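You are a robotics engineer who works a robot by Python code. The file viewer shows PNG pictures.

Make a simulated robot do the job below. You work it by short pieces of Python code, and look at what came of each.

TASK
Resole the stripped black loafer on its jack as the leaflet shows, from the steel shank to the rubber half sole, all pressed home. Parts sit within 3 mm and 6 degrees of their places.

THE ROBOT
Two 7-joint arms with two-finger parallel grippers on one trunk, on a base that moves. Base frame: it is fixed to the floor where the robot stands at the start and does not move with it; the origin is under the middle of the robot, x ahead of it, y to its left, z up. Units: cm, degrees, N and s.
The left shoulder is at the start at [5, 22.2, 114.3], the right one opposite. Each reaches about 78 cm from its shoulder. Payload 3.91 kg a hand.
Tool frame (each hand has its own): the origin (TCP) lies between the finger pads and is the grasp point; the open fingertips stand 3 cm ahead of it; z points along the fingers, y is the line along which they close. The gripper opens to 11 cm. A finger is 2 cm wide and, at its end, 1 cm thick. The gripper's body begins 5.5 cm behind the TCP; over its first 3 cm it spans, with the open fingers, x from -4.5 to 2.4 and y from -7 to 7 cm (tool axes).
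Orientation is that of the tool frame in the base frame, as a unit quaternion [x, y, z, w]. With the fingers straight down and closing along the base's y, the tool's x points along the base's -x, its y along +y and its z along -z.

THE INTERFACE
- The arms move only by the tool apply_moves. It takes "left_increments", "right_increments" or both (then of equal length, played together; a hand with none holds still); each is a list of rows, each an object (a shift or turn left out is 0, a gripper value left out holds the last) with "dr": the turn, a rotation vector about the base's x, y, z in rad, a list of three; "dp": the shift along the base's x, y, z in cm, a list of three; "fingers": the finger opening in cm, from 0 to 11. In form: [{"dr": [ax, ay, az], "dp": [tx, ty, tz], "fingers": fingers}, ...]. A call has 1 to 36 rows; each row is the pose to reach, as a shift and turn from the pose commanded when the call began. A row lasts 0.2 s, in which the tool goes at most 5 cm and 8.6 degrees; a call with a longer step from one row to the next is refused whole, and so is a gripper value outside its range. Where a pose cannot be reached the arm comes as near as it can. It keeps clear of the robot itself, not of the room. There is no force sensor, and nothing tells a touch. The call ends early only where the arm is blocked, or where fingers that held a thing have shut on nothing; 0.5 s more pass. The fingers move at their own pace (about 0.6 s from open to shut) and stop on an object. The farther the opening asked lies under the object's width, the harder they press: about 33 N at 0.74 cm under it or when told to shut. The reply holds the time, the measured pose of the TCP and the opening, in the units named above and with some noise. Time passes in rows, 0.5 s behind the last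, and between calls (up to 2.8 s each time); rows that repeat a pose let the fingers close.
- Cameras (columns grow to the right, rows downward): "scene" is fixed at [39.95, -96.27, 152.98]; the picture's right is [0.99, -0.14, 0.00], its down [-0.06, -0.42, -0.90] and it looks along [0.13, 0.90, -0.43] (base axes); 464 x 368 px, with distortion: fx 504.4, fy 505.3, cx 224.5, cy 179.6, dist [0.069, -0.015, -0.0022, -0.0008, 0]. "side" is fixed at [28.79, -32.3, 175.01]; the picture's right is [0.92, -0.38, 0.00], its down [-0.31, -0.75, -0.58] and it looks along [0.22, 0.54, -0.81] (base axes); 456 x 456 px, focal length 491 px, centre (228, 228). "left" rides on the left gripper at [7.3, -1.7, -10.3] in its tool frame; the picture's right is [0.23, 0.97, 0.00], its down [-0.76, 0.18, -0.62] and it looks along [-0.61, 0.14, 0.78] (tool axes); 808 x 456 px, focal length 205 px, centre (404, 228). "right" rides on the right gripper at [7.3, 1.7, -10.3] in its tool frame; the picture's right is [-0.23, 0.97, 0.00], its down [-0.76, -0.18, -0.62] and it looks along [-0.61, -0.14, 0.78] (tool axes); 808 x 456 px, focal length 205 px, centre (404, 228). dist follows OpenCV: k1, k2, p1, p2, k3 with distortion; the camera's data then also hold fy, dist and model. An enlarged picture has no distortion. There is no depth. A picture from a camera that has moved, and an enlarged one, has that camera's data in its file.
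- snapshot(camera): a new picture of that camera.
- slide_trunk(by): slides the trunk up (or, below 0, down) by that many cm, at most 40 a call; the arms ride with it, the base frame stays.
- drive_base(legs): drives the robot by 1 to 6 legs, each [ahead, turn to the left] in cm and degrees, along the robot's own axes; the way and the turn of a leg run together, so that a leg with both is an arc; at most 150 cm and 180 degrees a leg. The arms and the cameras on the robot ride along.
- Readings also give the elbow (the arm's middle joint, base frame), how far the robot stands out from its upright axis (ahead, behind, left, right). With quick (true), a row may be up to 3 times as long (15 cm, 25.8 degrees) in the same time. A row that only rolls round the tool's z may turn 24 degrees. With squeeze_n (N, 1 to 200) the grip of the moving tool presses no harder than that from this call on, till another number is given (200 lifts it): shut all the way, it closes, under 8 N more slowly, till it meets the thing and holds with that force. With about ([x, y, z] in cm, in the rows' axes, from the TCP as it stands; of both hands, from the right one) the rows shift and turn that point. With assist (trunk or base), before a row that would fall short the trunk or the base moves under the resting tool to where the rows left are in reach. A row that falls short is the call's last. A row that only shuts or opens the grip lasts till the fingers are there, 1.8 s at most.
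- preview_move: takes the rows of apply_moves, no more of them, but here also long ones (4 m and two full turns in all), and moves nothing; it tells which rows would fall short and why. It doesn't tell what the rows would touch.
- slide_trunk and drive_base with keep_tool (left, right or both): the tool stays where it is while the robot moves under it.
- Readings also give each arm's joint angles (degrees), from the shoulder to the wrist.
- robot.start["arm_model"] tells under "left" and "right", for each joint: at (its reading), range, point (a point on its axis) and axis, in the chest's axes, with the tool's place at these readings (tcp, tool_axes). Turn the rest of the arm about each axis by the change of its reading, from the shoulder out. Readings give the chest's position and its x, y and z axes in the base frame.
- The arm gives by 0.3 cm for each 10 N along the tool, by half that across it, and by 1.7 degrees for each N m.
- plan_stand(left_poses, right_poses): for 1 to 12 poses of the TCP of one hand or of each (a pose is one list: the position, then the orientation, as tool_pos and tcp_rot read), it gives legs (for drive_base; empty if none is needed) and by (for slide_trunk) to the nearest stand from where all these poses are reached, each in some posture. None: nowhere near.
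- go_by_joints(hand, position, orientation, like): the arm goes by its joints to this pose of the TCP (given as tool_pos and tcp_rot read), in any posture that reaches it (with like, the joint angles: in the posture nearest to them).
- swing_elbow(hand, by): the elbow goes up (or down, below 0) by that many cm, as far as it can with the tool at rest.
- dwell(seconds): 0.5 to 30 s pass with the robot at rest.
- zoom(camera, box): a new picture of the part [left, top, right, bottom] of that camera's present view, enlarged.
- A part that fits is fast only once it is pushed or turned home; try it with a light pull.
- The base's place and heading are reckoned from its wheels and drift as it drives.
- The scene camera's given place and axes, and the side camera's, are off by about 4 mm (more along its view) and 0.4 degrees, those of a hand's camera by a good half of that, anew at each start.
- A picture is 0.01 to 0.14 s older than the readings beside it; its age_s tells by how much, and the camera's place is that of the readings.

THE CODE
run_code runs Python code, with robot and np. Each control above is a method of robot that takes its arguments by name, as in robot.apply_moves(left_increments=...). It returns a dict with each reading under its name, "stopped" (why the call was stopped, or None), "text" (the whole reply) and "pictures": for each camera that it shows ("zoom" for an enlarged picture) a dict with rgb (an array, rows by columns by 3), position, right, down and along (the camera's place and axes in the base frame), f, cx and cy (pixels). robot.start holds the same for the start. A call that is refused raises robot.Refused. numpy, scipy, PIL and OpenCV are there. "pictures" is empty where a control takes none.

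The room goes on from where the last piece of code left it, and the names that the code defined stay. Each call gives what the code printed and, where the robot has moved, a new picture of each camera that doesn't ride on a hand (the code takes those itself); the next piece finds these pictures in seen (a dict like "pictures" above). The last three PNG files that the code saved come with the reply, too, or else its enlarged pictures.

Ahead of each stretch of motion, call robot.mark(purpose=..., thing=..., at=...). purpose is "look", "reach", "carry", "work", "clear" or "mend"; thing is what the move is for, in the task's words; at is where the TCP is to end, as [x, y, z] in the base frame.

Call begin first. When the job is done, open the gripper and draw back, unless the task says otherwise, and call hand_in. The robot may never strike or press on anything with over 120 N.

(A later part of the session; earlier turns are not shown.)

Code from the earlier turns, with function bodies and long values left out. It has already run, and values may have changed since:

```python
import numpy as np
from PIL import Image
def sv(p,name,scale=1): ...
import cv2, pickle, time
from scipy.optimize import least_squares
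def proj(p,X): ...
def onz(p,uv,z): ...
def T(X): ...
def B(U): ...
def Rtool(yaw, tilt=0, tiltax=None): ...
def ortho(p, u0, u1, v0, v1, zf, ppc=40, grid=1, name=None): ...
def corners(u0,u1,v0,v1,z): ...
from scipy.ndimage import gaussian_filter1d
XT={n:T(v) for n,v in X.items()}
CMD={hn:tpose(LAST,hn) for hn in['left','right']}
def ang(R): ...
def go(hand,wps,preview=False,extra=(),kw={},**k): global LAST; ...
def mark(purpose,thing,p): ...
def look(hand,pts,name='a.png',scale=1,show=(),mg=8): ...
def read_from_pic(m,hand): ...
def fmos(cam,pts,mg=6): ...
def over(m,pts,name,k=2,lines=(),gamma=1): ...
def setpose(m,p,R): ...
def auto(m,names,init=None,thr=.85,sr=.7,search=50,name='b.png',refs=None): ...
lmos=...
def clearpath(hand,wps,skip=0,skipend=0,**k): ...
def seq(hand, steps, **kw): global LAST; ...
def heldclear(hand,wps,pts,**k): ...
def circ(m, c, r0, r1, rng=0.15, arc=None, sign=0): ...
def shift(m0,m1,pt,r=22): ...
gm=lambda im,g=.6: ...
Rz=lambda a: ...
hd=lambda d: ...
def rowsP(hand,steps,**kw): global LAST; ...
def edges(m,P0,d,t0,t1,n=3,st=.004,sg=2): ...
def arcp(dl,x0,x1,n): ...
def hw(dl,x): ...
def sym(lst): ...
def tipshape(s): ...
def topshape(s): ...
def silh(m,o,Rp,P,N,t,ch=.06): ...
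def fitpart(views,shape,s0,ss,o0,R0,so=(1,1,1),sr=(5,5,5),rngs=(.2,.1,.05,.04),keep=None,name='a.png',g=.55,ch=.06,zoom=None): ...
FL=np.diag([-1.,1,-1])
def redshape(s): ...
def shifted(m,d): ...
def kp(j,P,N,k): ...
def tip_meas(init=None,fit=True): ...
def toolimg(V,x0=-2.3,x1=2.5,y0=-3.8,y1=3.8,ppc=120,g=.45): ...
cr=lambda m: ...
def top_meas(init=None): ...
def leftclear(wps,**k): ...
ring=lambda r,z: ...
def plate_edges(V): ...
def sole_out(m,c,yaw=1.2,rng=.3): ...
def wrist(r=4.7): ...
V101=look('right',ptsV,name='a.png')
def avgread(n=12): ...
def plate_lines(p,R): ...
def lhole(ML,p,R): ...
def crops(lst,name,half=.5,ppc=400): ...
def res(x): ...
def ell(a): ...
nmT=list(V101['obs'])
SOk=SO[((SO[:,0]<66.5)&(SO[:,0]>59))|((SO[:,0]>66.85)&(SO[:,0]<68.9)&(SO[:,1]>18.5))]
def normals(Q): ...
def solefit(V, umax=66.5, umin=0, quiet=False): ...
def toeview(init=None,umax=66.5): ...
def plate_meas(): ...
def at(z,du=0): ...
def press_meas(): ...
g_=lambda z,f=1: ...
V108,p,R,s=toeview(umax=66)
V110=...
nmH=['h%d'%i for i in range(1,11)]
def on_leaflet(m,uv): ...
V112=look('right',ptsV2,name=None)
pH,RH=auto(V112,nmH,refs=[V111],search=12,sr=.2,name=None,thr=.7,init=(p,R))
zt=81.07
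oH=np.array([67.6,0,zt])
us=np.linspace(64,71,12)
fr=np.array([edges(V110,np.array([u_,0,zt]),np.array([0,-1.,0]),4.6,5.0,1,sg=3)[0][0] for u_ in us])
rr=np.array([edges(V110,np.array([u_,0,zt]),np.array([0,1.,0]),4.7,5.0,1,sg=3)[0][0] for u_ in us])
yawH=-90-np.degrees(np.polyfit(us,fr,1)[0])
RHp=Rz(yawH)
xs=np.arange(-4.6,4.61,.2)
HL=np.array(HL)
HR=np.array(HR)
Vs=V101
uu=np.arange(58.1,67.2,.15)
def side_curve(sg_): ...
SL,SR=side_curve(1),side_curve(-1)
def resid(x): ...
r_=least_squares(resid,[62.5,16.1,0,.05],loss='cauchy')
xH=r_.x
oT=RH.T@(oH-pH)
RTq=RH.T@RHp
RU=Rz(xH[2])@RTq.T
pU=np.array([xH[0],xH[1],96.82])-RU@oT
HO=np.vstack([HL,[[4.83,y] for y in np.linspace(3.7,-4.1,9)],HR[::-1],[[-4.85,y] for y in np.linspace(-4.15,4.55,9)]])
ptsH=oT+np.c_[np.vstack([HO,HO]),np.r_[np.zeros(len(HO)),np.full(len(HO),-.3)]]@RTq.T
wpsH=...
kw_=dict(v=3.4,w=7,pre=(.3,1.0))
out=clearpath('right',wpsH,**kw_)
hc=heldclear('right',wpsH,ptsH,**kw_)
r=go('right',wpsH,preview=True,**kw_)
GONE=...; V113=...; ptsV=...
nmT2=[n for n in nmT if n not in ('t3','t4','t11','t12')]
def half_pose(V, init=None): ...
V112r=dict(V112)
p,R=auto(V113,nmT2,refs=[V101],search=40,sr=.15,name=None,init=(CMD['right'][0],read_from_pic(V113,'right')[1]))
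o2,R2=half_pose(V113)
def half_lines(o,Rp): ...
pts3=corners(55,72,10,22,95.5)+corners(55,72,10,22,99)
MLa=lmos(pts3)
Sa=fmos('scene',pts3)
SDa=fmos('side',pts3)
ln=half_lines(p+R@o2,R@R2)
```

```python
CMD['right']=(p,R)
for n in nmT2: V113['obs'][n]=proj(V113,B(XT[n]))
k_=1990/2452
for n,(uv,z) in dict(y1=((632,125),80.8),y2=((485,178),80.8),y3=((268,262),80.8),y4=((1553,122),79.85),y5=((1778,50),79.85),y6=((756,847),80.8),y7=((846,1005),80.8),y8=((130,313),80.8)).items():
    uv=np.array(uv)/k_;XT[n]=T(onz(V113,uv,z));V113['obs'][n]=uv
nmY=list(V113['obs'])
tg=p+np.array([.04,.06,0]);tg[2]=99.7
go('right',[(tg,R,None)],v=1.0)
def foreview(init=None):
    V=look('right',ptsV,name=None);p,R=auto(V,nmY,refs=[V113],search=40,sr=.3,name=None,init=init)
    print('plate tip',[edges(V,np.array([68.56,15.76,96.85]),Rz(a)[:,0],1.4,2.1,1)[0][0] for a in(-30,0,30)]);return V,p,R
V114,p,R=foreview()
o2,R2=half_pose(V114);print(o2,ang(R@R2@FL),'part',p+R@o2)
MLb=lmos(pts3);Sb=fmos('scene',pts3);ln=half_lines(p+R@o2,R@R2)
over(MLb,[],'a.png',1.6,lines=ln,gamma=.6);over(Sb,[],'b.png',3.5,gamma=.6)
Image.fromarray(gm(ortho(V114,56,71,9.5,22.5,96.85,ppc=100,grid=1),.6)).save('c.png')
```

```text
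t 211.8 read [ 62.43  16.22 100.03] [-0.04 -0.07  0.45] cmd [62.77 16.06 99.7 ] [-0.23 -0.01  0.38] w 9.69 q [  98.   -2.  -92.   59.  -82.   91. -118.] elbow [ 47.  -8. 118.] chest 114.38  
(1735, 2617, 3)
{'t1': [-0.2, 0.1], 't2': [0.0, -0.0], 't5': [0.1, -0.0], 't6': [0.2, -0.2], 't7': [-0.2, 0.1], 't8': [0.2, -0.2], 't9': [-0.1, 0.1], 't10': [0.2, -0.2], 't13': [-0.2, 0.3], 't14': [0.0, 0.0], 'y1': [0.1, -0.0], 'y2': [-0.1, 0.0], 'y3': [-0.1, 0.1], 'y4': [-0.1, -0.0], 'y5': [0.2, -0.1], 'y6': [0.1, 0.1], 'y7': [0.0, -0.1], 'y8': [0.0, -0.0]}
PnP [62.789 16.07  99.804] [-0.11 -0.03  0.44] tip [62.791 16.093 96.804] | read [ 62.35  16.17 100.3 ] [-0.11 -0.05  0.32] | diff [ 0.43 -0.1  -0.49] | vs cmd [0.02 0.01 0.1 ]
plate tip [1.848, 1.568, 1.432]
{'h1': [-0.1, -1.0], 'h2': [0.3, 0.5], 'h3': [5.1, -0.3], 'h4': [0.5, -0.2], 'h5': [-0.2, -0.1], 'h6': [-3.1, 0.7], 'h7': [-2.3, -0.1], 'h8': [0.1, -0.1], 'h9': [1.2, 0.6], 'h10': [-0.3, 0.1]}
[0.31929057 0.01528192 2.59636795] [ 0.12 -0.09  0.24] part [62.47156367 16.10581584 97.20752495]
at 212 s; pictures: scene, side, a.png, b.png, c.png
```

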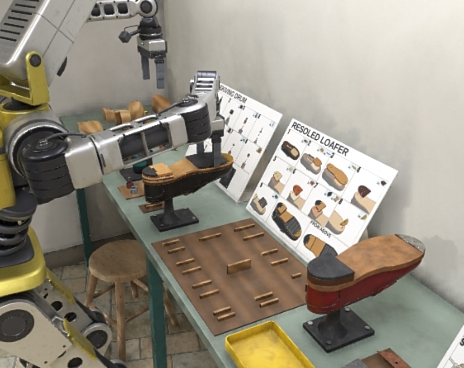

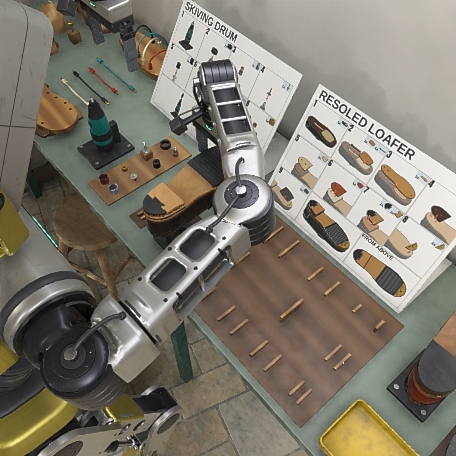

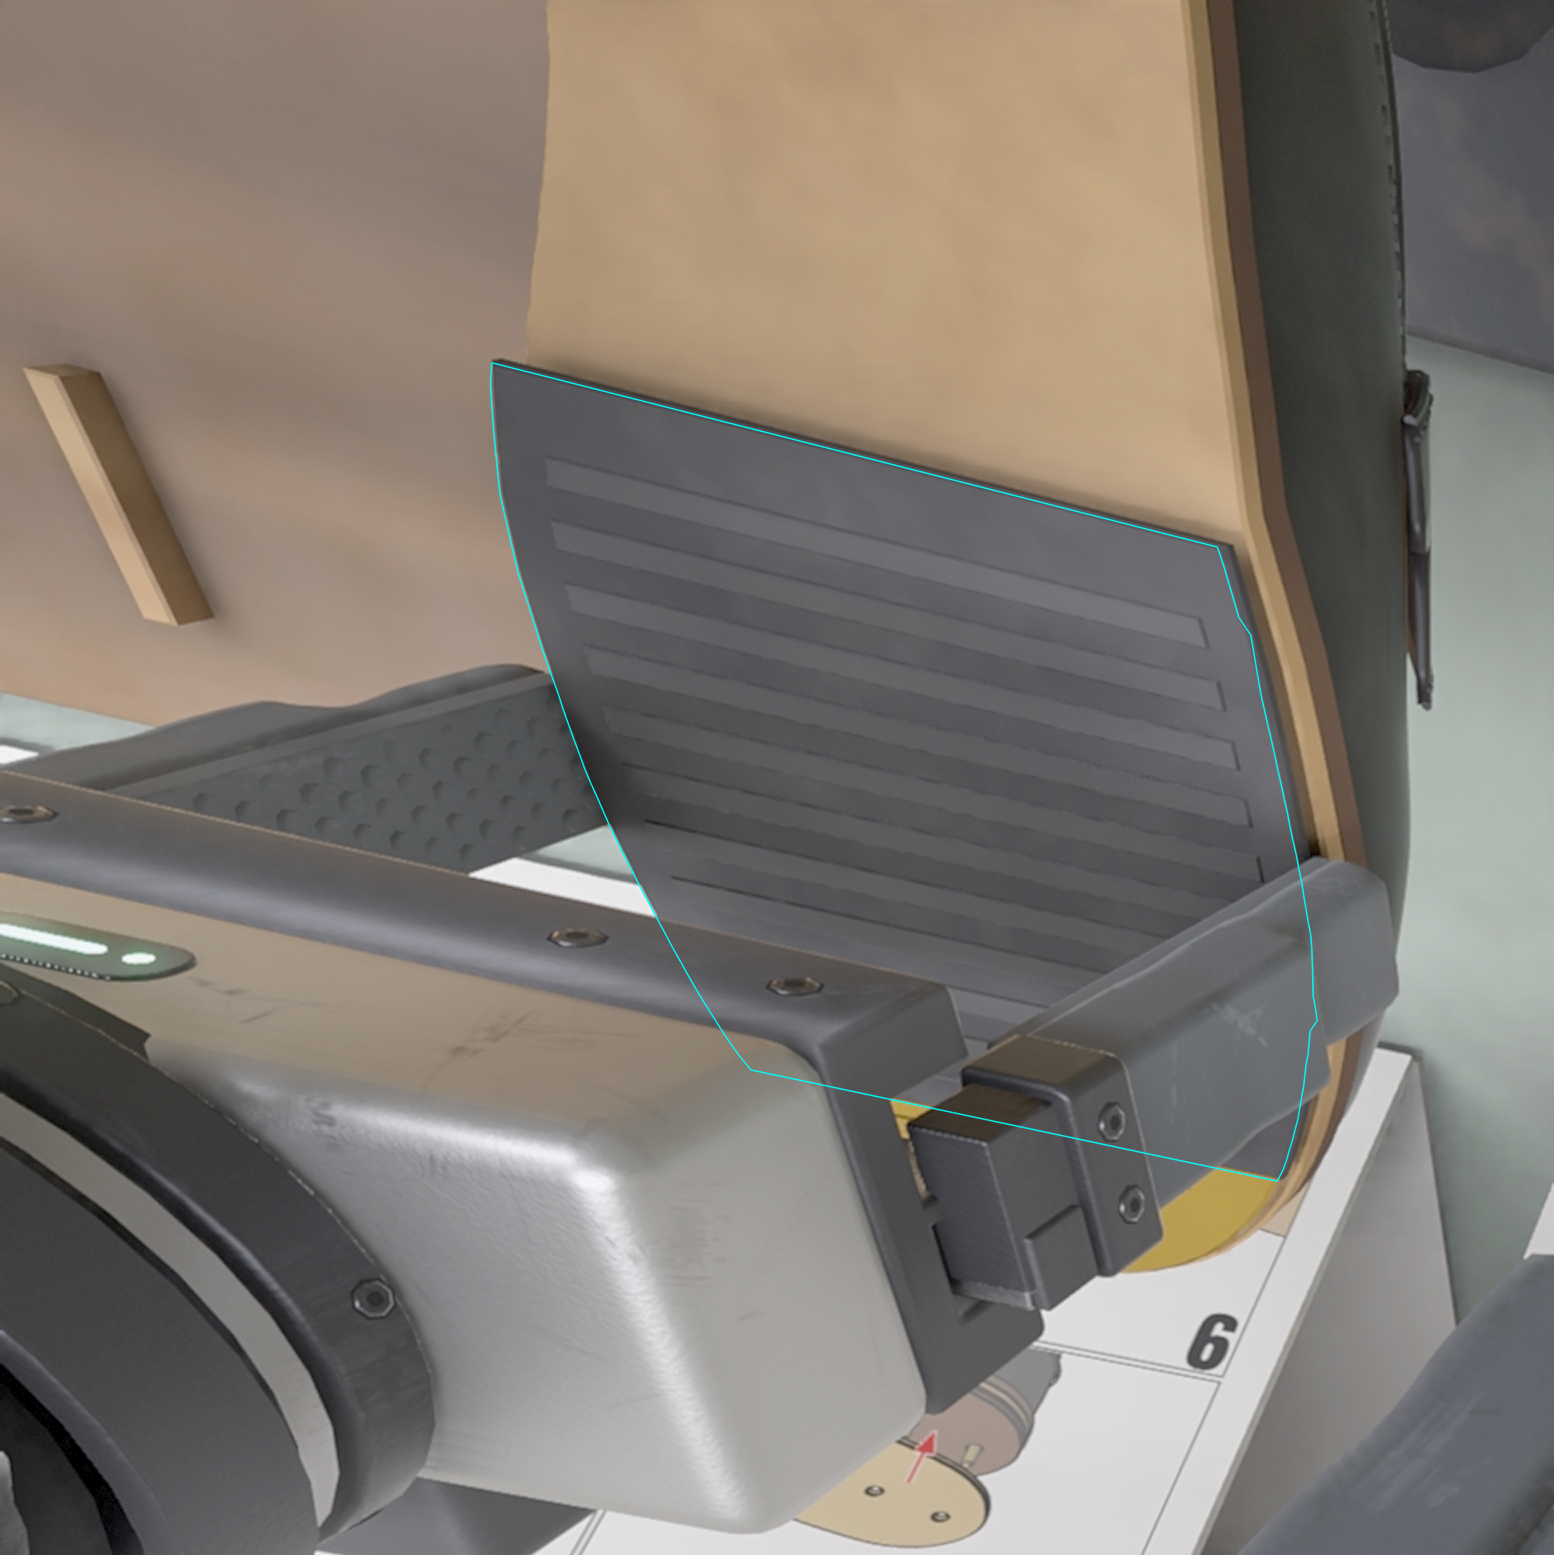

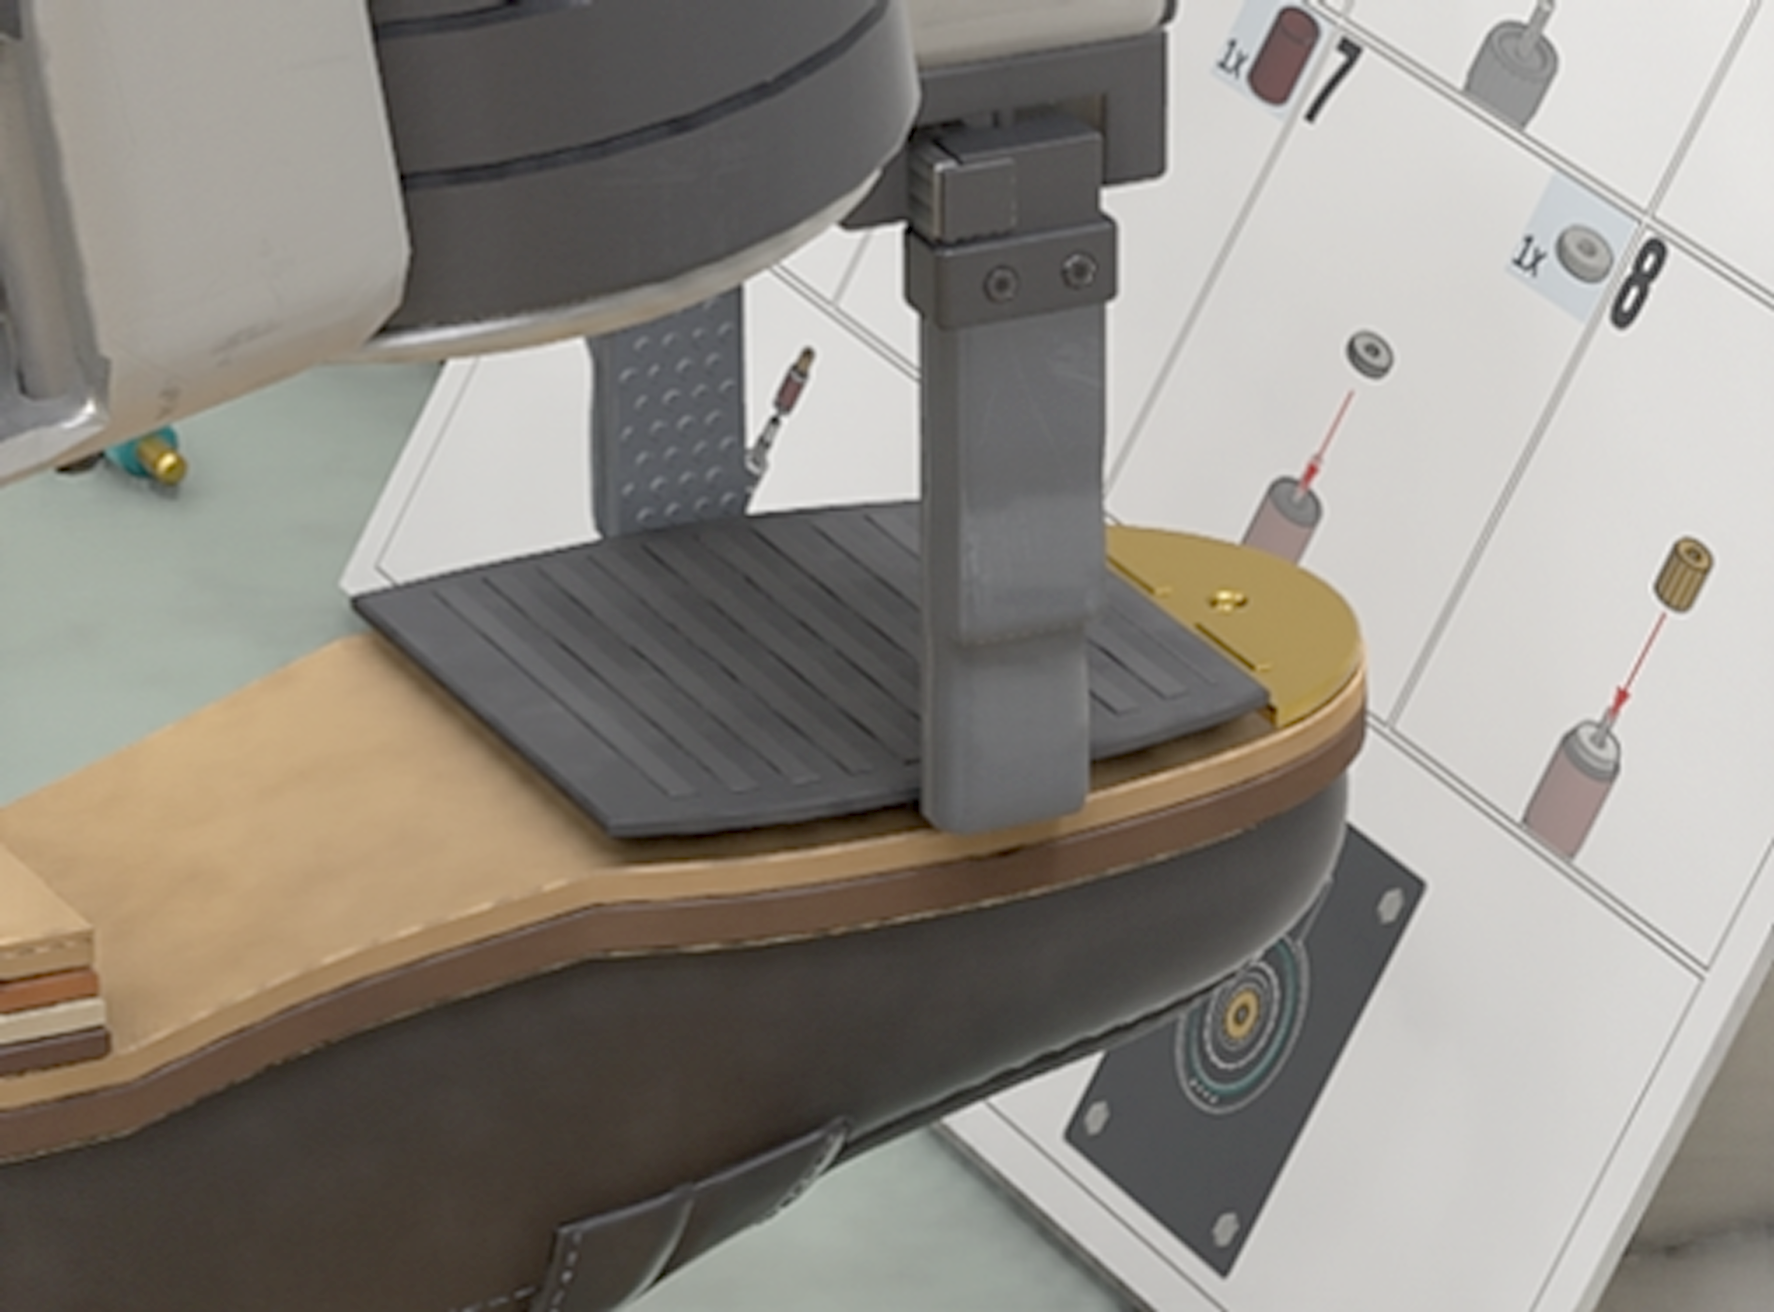

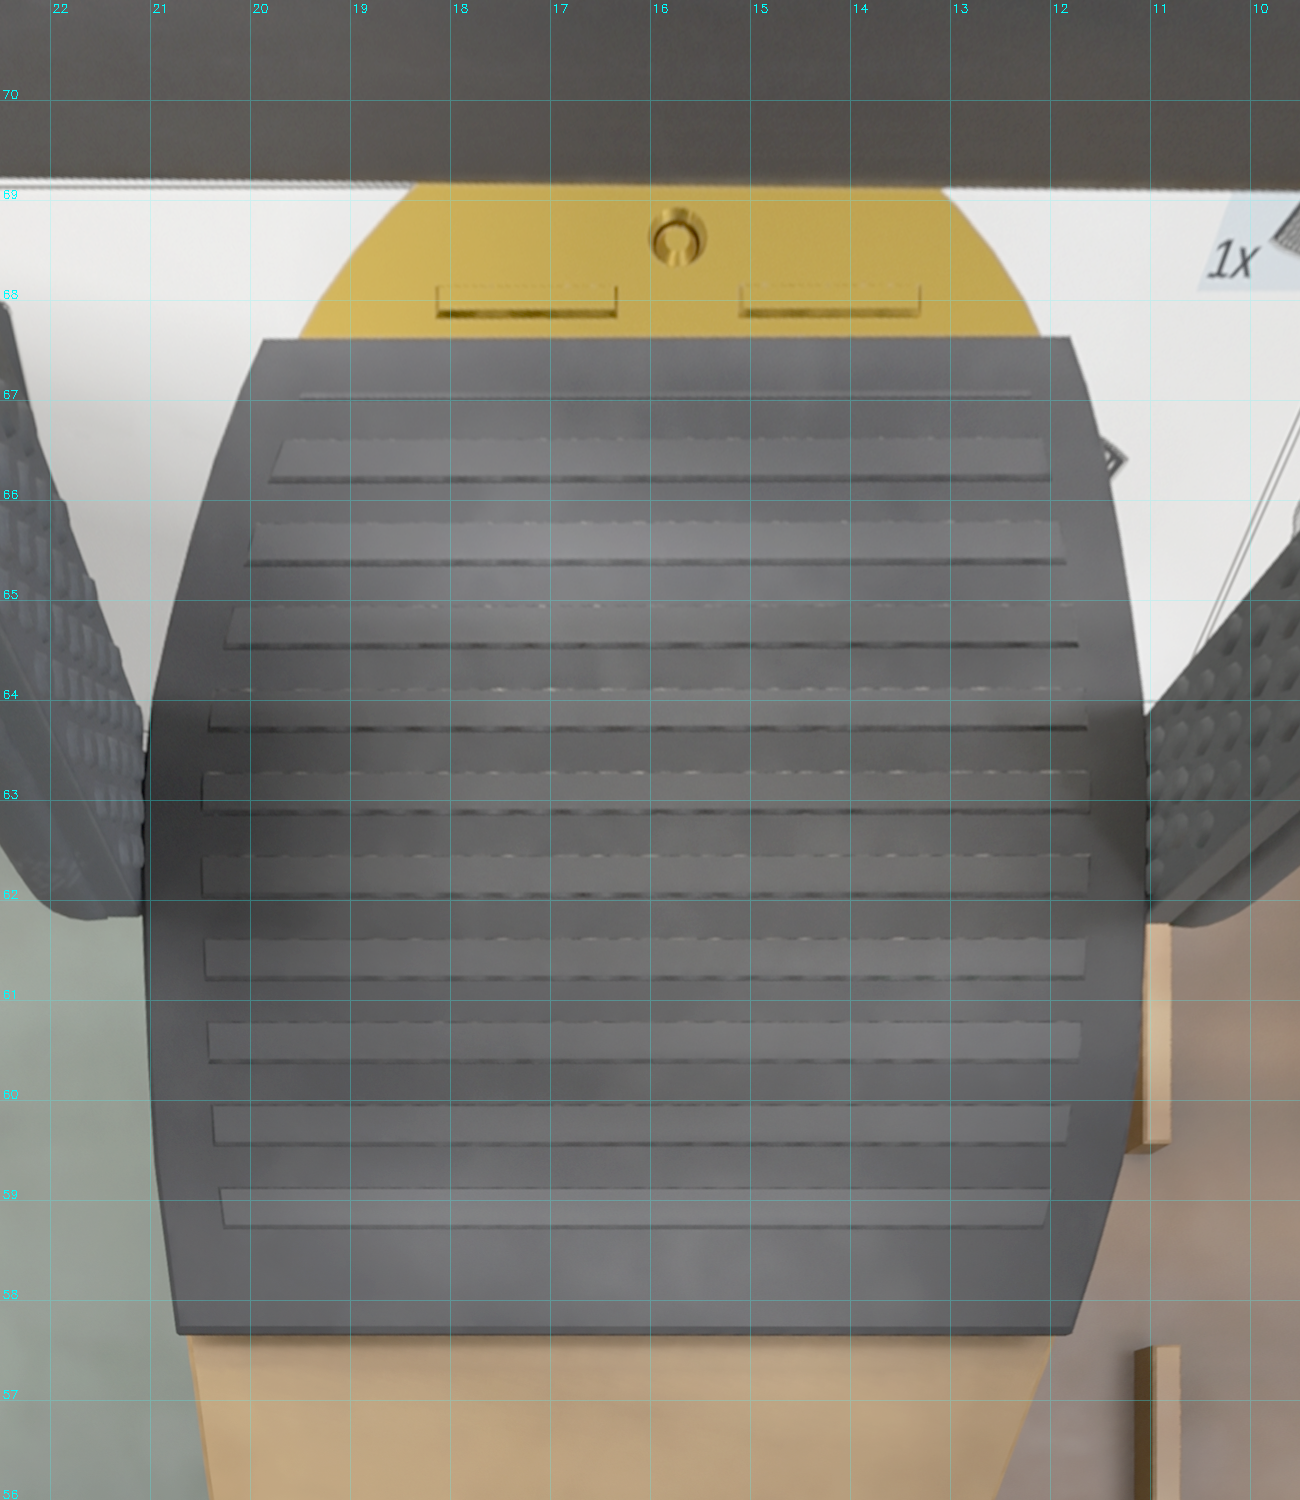

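```python
CMD['right']=(p,R)
c=p+np.array([0,-.03,-.2]);zc=96.82+3.05
Ru=Rtool(0)
seq('right',[(p+[0,-.03,-.12],None),(c,None)])
V115,p,R=foreview();print('part',p+R@o2)
CMD['right']=(p,R);c=p.copy()
mark('work','rubber half sole',np.array([62.45,16.1,zc]))
rowsP('right',[(c,R,10.6),(c+[-.02,0,.45],R,None),(np.array([62.6,16.08,zc+.7]),Ru,None),(np.array([62.48,16.1,zc+.8]),Ru,3.6),(np.array([62.45,16.1,zc+.7]),Ru,None)],squeeze_n=200)
V116,p,R=foreview()
MLc=lmos(pts3);Sc=fmos('scene',pts3);ln=half_lines(np.array([xH[0],xH[1],96.82]),Rz(xH[2]))
over(MLc,[],'a.png',1.6,lines=ln,gamma=.6);over(Sc,[],'b.png',3.5,gamma=.6)
im=gm(ortho(V116,56,71,9.5,22.5,96.83,ppc=100,grid=1),.6).copy()
for q_ in ln[0]: cv2.circle(im,(int((22.5-q_[1])*100),int((71-q_[0])*100)),2,(255,0,0),-1)
Image.fromarray(im).save('c.png')
```

```text
t 212.3 read [62.42 16.17 99.96] [-0.04 -0.15  0.21] cmd [62.79 16.04 99.6 ] [-0.11 -0.03  0.44] w 9.69 q [  97.   -2.  -93.   59.  -82.   91. -118.] elbow [ 47.  -8. 118.] chest 114.39  
(1735, 2631, 3)
{'t1': [-0.2, 0.1], 't2': [-0.0, 0.0], 't5': [0.0, -0.1], 't6': [0.1, -0.0], 't7': [0.0, -0.2], 't8': [0.2, -0.2], 't9': [-0.1, 0.2], 't10': [0.6, 0.1], 't13': [-0.6, 0.5], 't14': [-0.0, -0.1], 'y1': [-0.0, -0.0], 'y2': [-0.2, 0.0], 'y3': [-0.1, 0.1], 'y4': [0.0, 0.0], 'y5': [0.1, -0.1], 'y6': [-0.0, 0.1], 'y7': [0.1, -0.3], 'y8': [0.1, -0.0]}
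PnP [62.783 16.164 99.613] [-0.08 -0.05  0.43] tip [62.785 16.186 96.613] | read [ 62.38  16.24 100.11] [-0.04 -0.1   0.26] | diff [ 0.4  -0.07 -0.49] | vs cmd [-0.01  0.12  0.01]
plate tip [1.464, 1.664, 1.708]
part [62.46554511 16.19907806 97.01656451]
t 213.8 read [ 62.16  16.13 100.9 ] [ 0.3   0.13 -0.1 ] cmd [ 62.45  16.1  100.57] [ 0.  0. -0.] w 3.58 q [  98.   -2.  -92.   59.  -82.   92. -118.] elbow [ 47.  -8. 119.] chest 114.38  
(1702, 2512, 3)
{'t1': [-0.2, 0.1], 't2': [0.1, -0.1], 't5': [-0.0, 0.0], 't6': [0.2, -0.1], 't7': [0.0, 0.1], 't8': [0.0, 0.1], 't9': [-0.1, 0.2], 't10': [0.2, -0.2], 't13': [-0.1, 0.3], 't14': [-0.0, -0.0], 'y1': [-0.1, -0.1], 'y2': [-0.0, -0.1], 'y3': [-0.1, -0.0], 'y4': [-0.1, 0.1], 'y5': [0.1, -0.0], 'y6': [-0.1, 0.0], 'y7': [0.0, -0.1], 'y8': [0.1, -0.1]}
PnP [ 62.46   16.113 100.455] [0.24 0.09 0.05] tip [62.455 16.116 97.455] | read [ 62.01  16.25 101.  ] [ 0.38  0.18 -0.11] | diff [ 0.45 -0.13 -0.55] | vs cmd [ 0.01  0.01 -0.11]
plate tip [1.608, 1.552, 2.012]
at 214 s; pictures: scene, side, a.png, b.png, c.png
```

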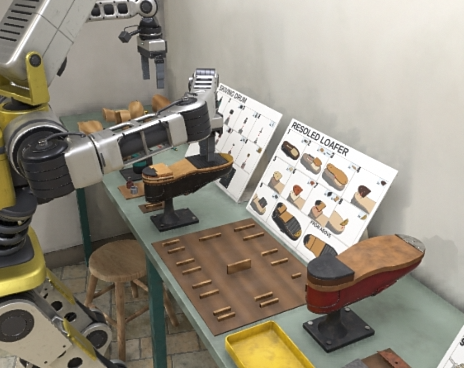

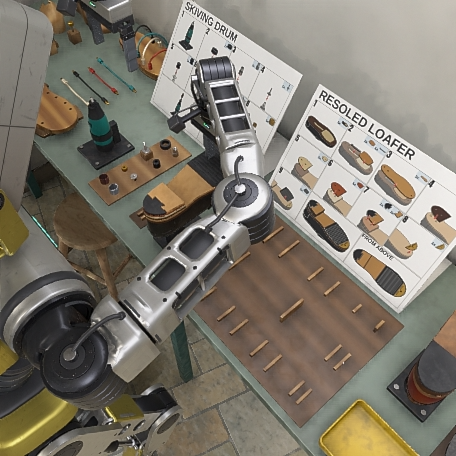

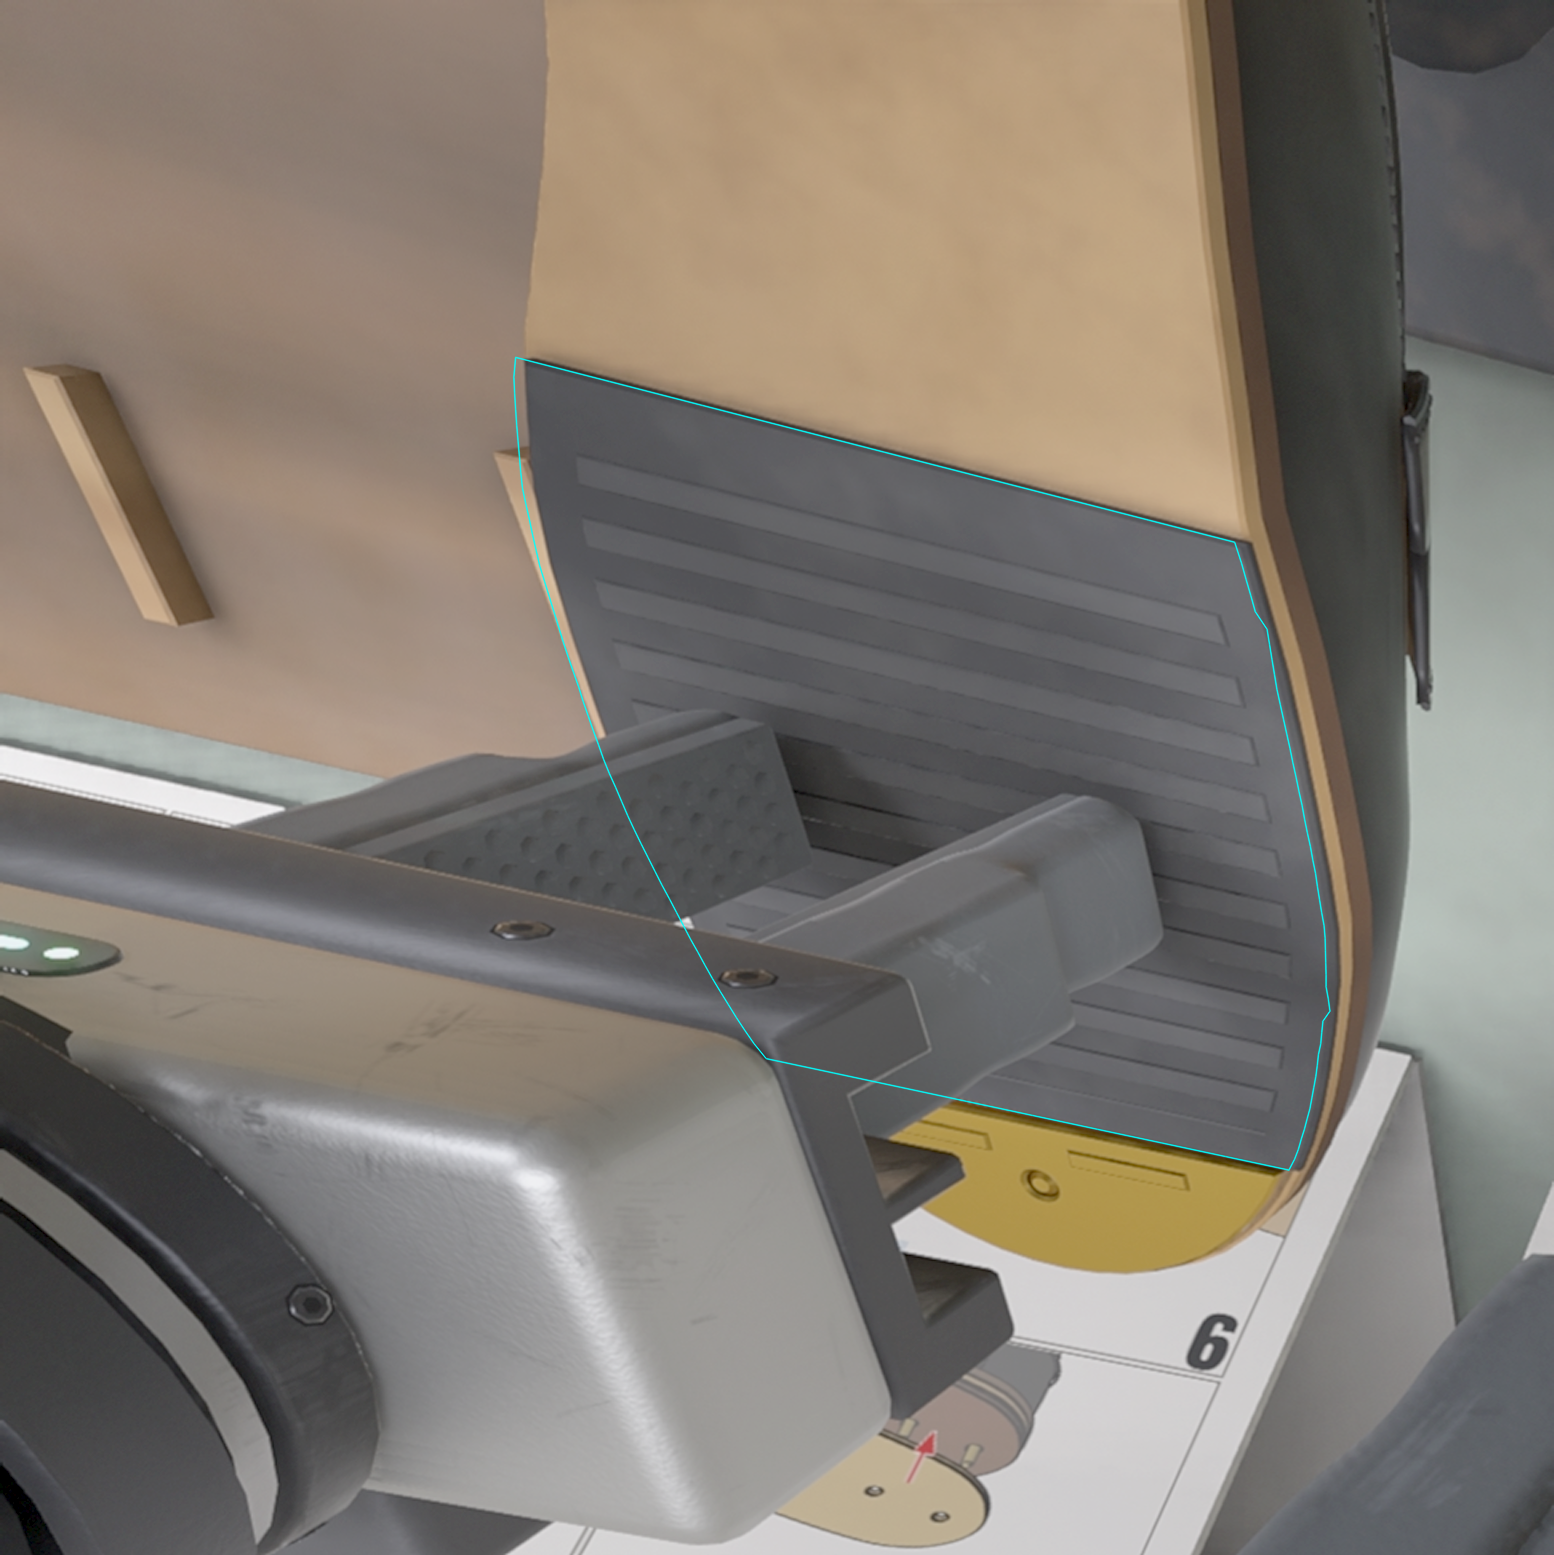

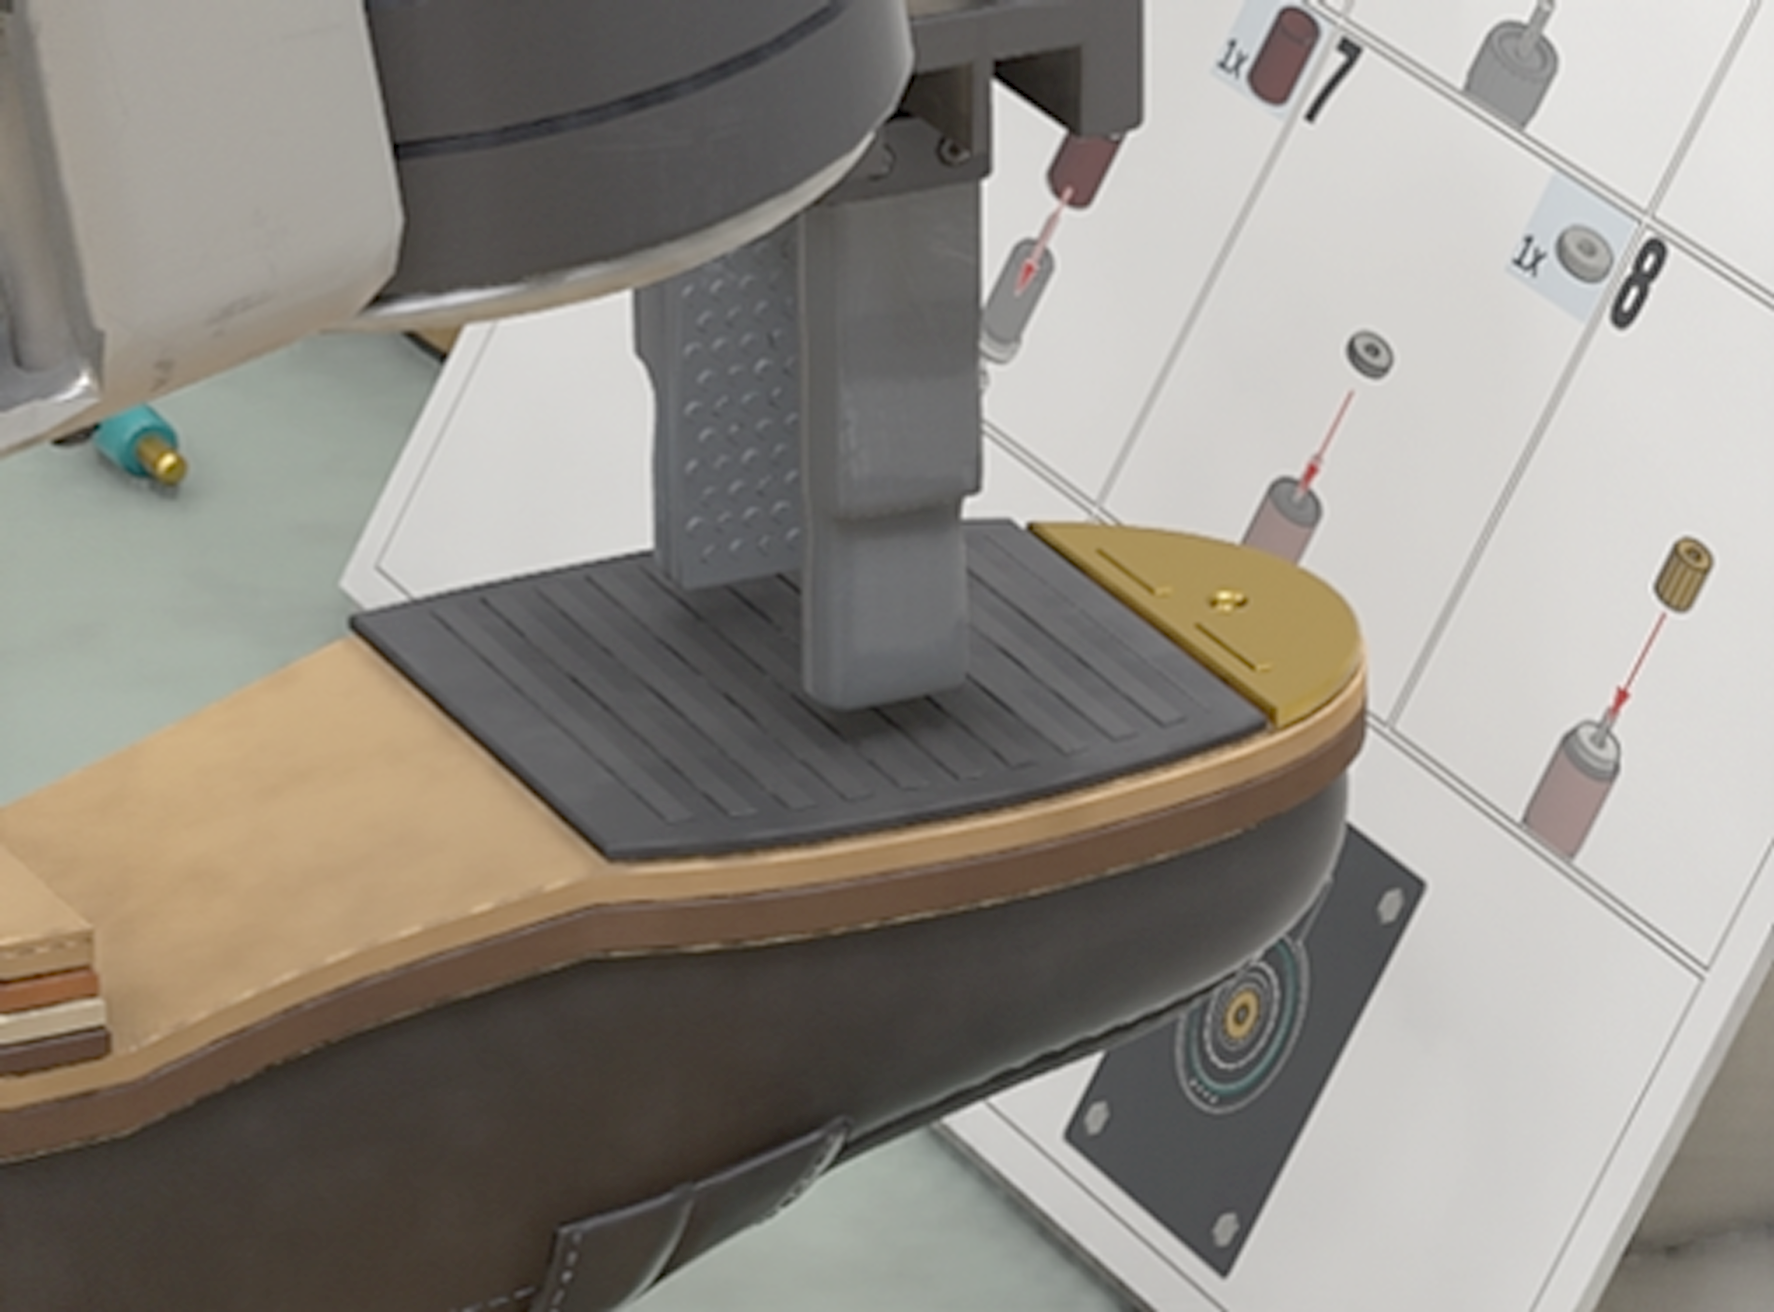

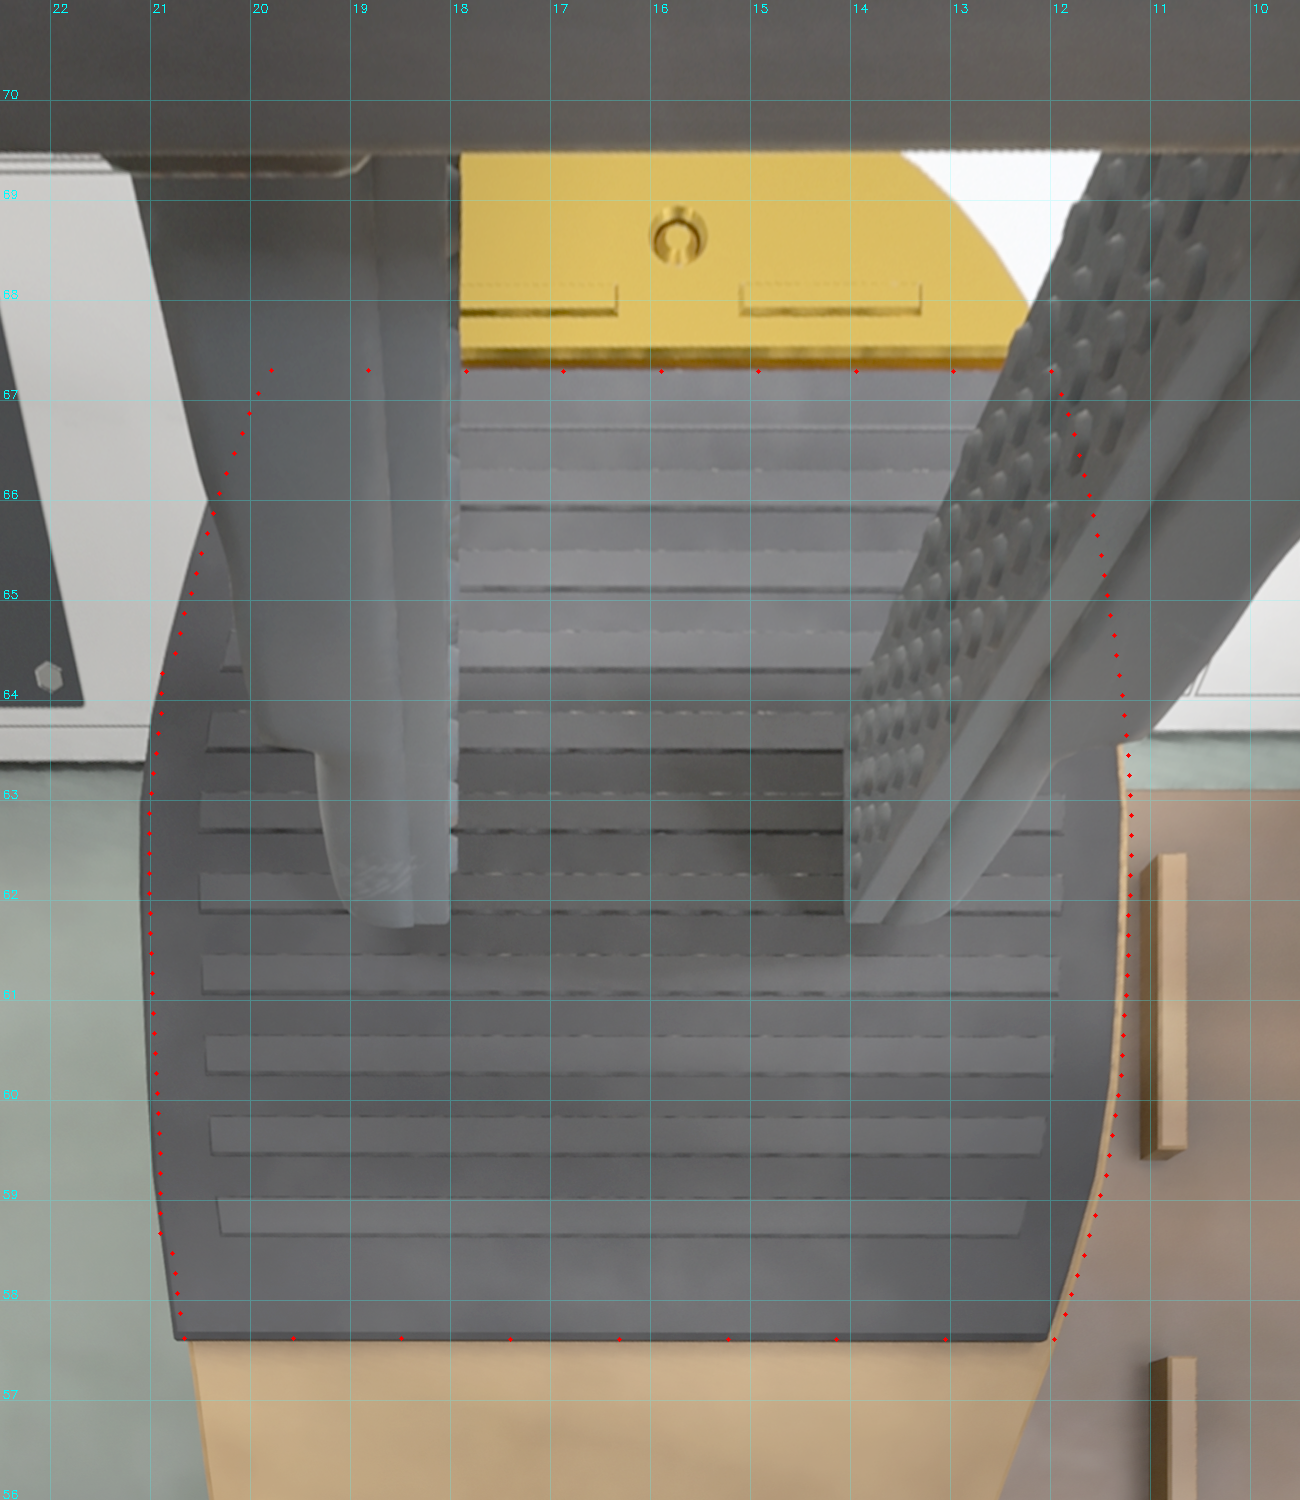

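```python
CMD['right']=(p,R)
def half_off(V):
    ys=[];
    for x in(-4,-3,-2,-1,0):
        o_=np.array([xH[0],xH[1],96.81]);Rp=Rz(xH[2]);l0=np.interp(x,HL[:,0],HL[:,1]);r0=-np.interp(x,HR[:,0],HR[:,1])
        l=edges(V,o_+Rp@[x,0,0],Rp[:,1],l0-.25,l0+.25,1,sg=3)[0][0]-l0;r_=edges(V,o_+Rp@[x,0,0],-Rp[:,1],r0-.25,r0+.25,1,sg=3)[0][0]-r0;ys.append((l,-r_))
    c_,_,_=circ(V,np.array([68.59,15.73,96.85]),.28,.3,rng=.15)
    print('left/right offsets',np.round(ys,3).T.tolist(),'plate hole',c_.round(3),'rear',[edges(V,np.array([0,v_,96.81]),np.array([1.,0,0]),57.3,57.9,1)[0][0] for v_ in(13,19.5)])
half_off(V116)
q=p.copy()
seq('right',[(at(100.15),None),(at(99.92),None),(at(99.78),None)])
V117,p,R=foreview();half_off(V117)
```

```text
left/right offsets [[0.102, 0.098, 0.106, 0.106, 0.11], [0.098, 0.098, 0.098, 0.022, 0.098]] plate hole [68.626 15.718 96.85 ] rear [57.58, 57.588]
t 214.5 read [ 62.03  16.18 100.28] [ 0.3   0.02 -0.11] cmd [62.46 16.11 99.78] [0.24 0.09 0.05] w 3.58 q [  98.   -2.  -92.   60.  -82.   92. -118.] elbow [ 47.  -8. 118.] chest 114.38  
(1732, 2569, 3)
{'t1': [-0.2, 0.2], 't2': [-0.1, 0.1], 't5': [0.1, -0.1], 't6': [-0.2, -0.0], 't7': [-0.2, -0.0], 't8': [0.3, -0.1], 't9': [-0.1, 0.1], 't10': [0.4, -0.4], 't13': [-0.2, 0.4], 't14': [-0.0, 0.1], 'y1': [-0.0, -0.0], 'y2': [-0.2, 0.1], 'y3': [-0.1, 0.0], 'y4': [0.1, 0.0], 'y5': [0.0, 0.0], 'y6': [0.1, -0.1], 'y7': [0.2, -0.2], 'y8': [0.1, -0.0]}
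PnP [62.464 16.133 99.924] [ 0.35  0.14 -0.03] tip [62.456 16.132 96.924] | read [ 62.1   16.3  100.31] [ 0.54  0.14 -0.13] | diff [ 0.36 -0.17 -0.38] | vs cmd [0.   0.02 0.14]
plate tip [1.596, 1.96, 1.696]
left/right offsets [[0.102, 0.098, 0.106, 0.102, 0.106], [0.098, 0.098, 0.094, 0.026, 0.09]] plate hole [68.632 15.718 96.85 ] rear [57.58, 57.588]
at 215 s; pictures: scene, side, 2584_zoom.png, 2585_zoom.png, 2586_zoom.png
```

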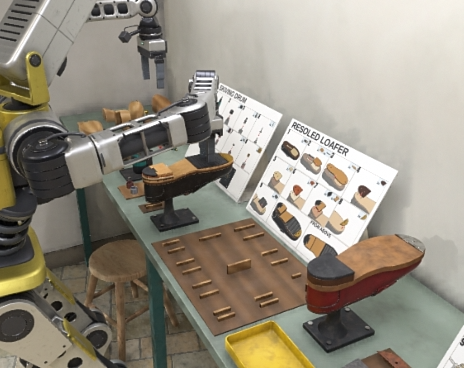

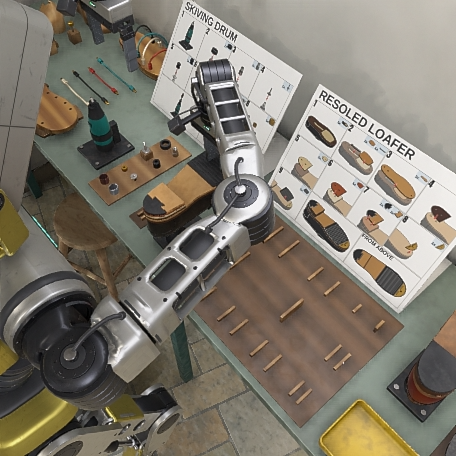

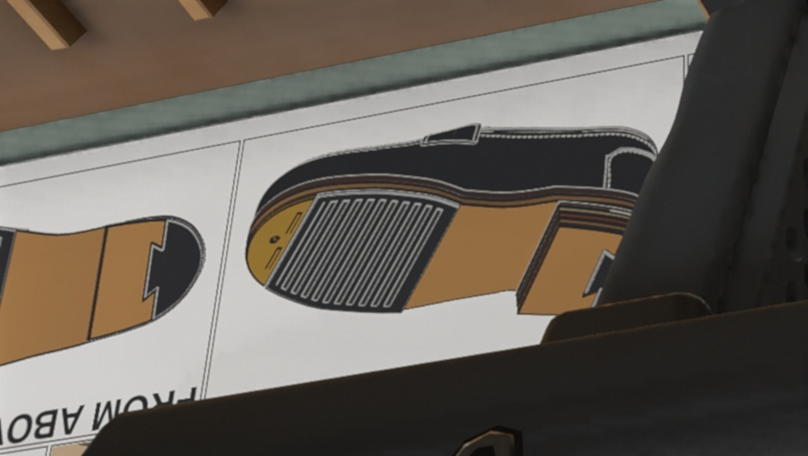

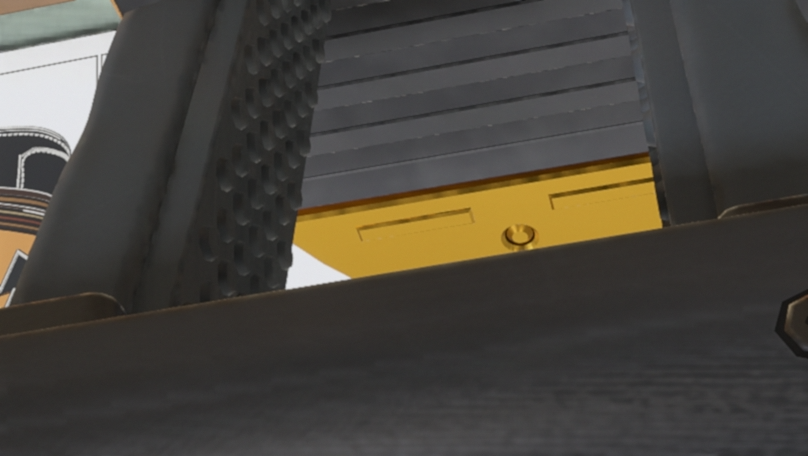

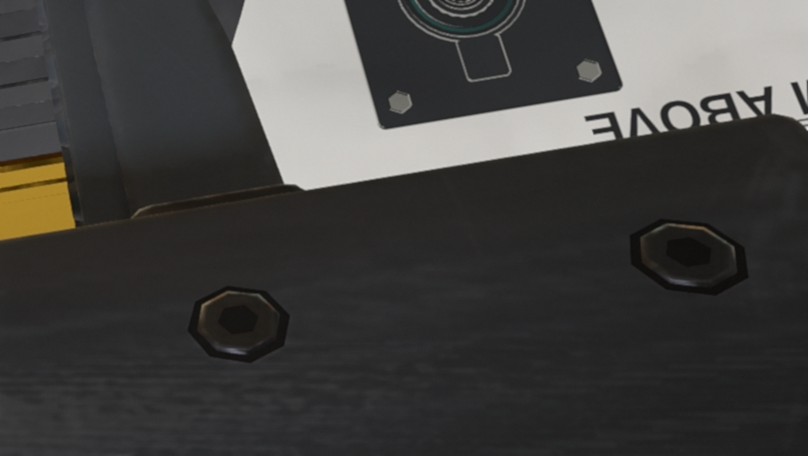

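```python
c=CMD['right'][0].copy()
seq('right',[(c+[0,-.09,-.03],None),(c+[0,-.18,-.04],None)])
V118,p,R=foreview(init=(p,R));half_off(V118)
MLd=lmos(pts3);over(MLd,[],'a.png',1.6,lines=ln,gamma=.6)
print('shoe shift',shift(MLc,MLd,[68.56,15.76,96.85]))
```

```text
t 215.1 read [ 62.07  16.09 100.32] [0.42 0.1  0.13] cmd [62.46 15.93 99.74] [0.24 0.09 0.05] w 3.6 q [  98.   -2.  -92.   60.  -82.   92. -118.] elbow [ 47.  -8. 119.] chest 114.39  
(1730, 2571, 3)
{'t1': [-0.3, 0.2], 't2': [-0.0, 0.2], 't5': [0.0, 0.0], 't6': [0.0, -0.1], 't7': [-0.1, -0.0], 't8': [0.2, -0.2], 't9': [-0.1, 0.1], 't10': [0.3, -0.3], 't13': [-0.1, 0.5], 't14': [0.0, 0.1], 'y1': [0.1, -0.1], 'y2': [-0.1, -0.0], 'y3': [-0.2, 0.0], 'y4': [-0.1, 0.0], 'y5': [0.2, -0.0], 'y6': [-0.0, 0.0], 'y7': [0.1, -0.2], 'y8': [0.1, -0.1]}
PnP [62.471 16.047 99.854] [0.4  0.11 0.09] tip [62.465 16.052 96.854] | read [ 62.05  16.12 100.37] [0.44 0.03 0.06] | diff [ 0.42 -0.08 -0.52] | vs cmd [0.01 0.11 0.11]
plate tip [2.028, 1.464, 1.624]
left/right offsets [[0.066, 0.062, 0.066, 0.062, 0.062], [0.058, 0.058, -0.018, -0.018, 0.05]] plate hole [68.611 15.718 96.85 ] rear [57.564, 57.596]
shoe shift (array([0.004, 0.009]), 1.0)
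at 215 s; pictures: scene, side, a.png
```

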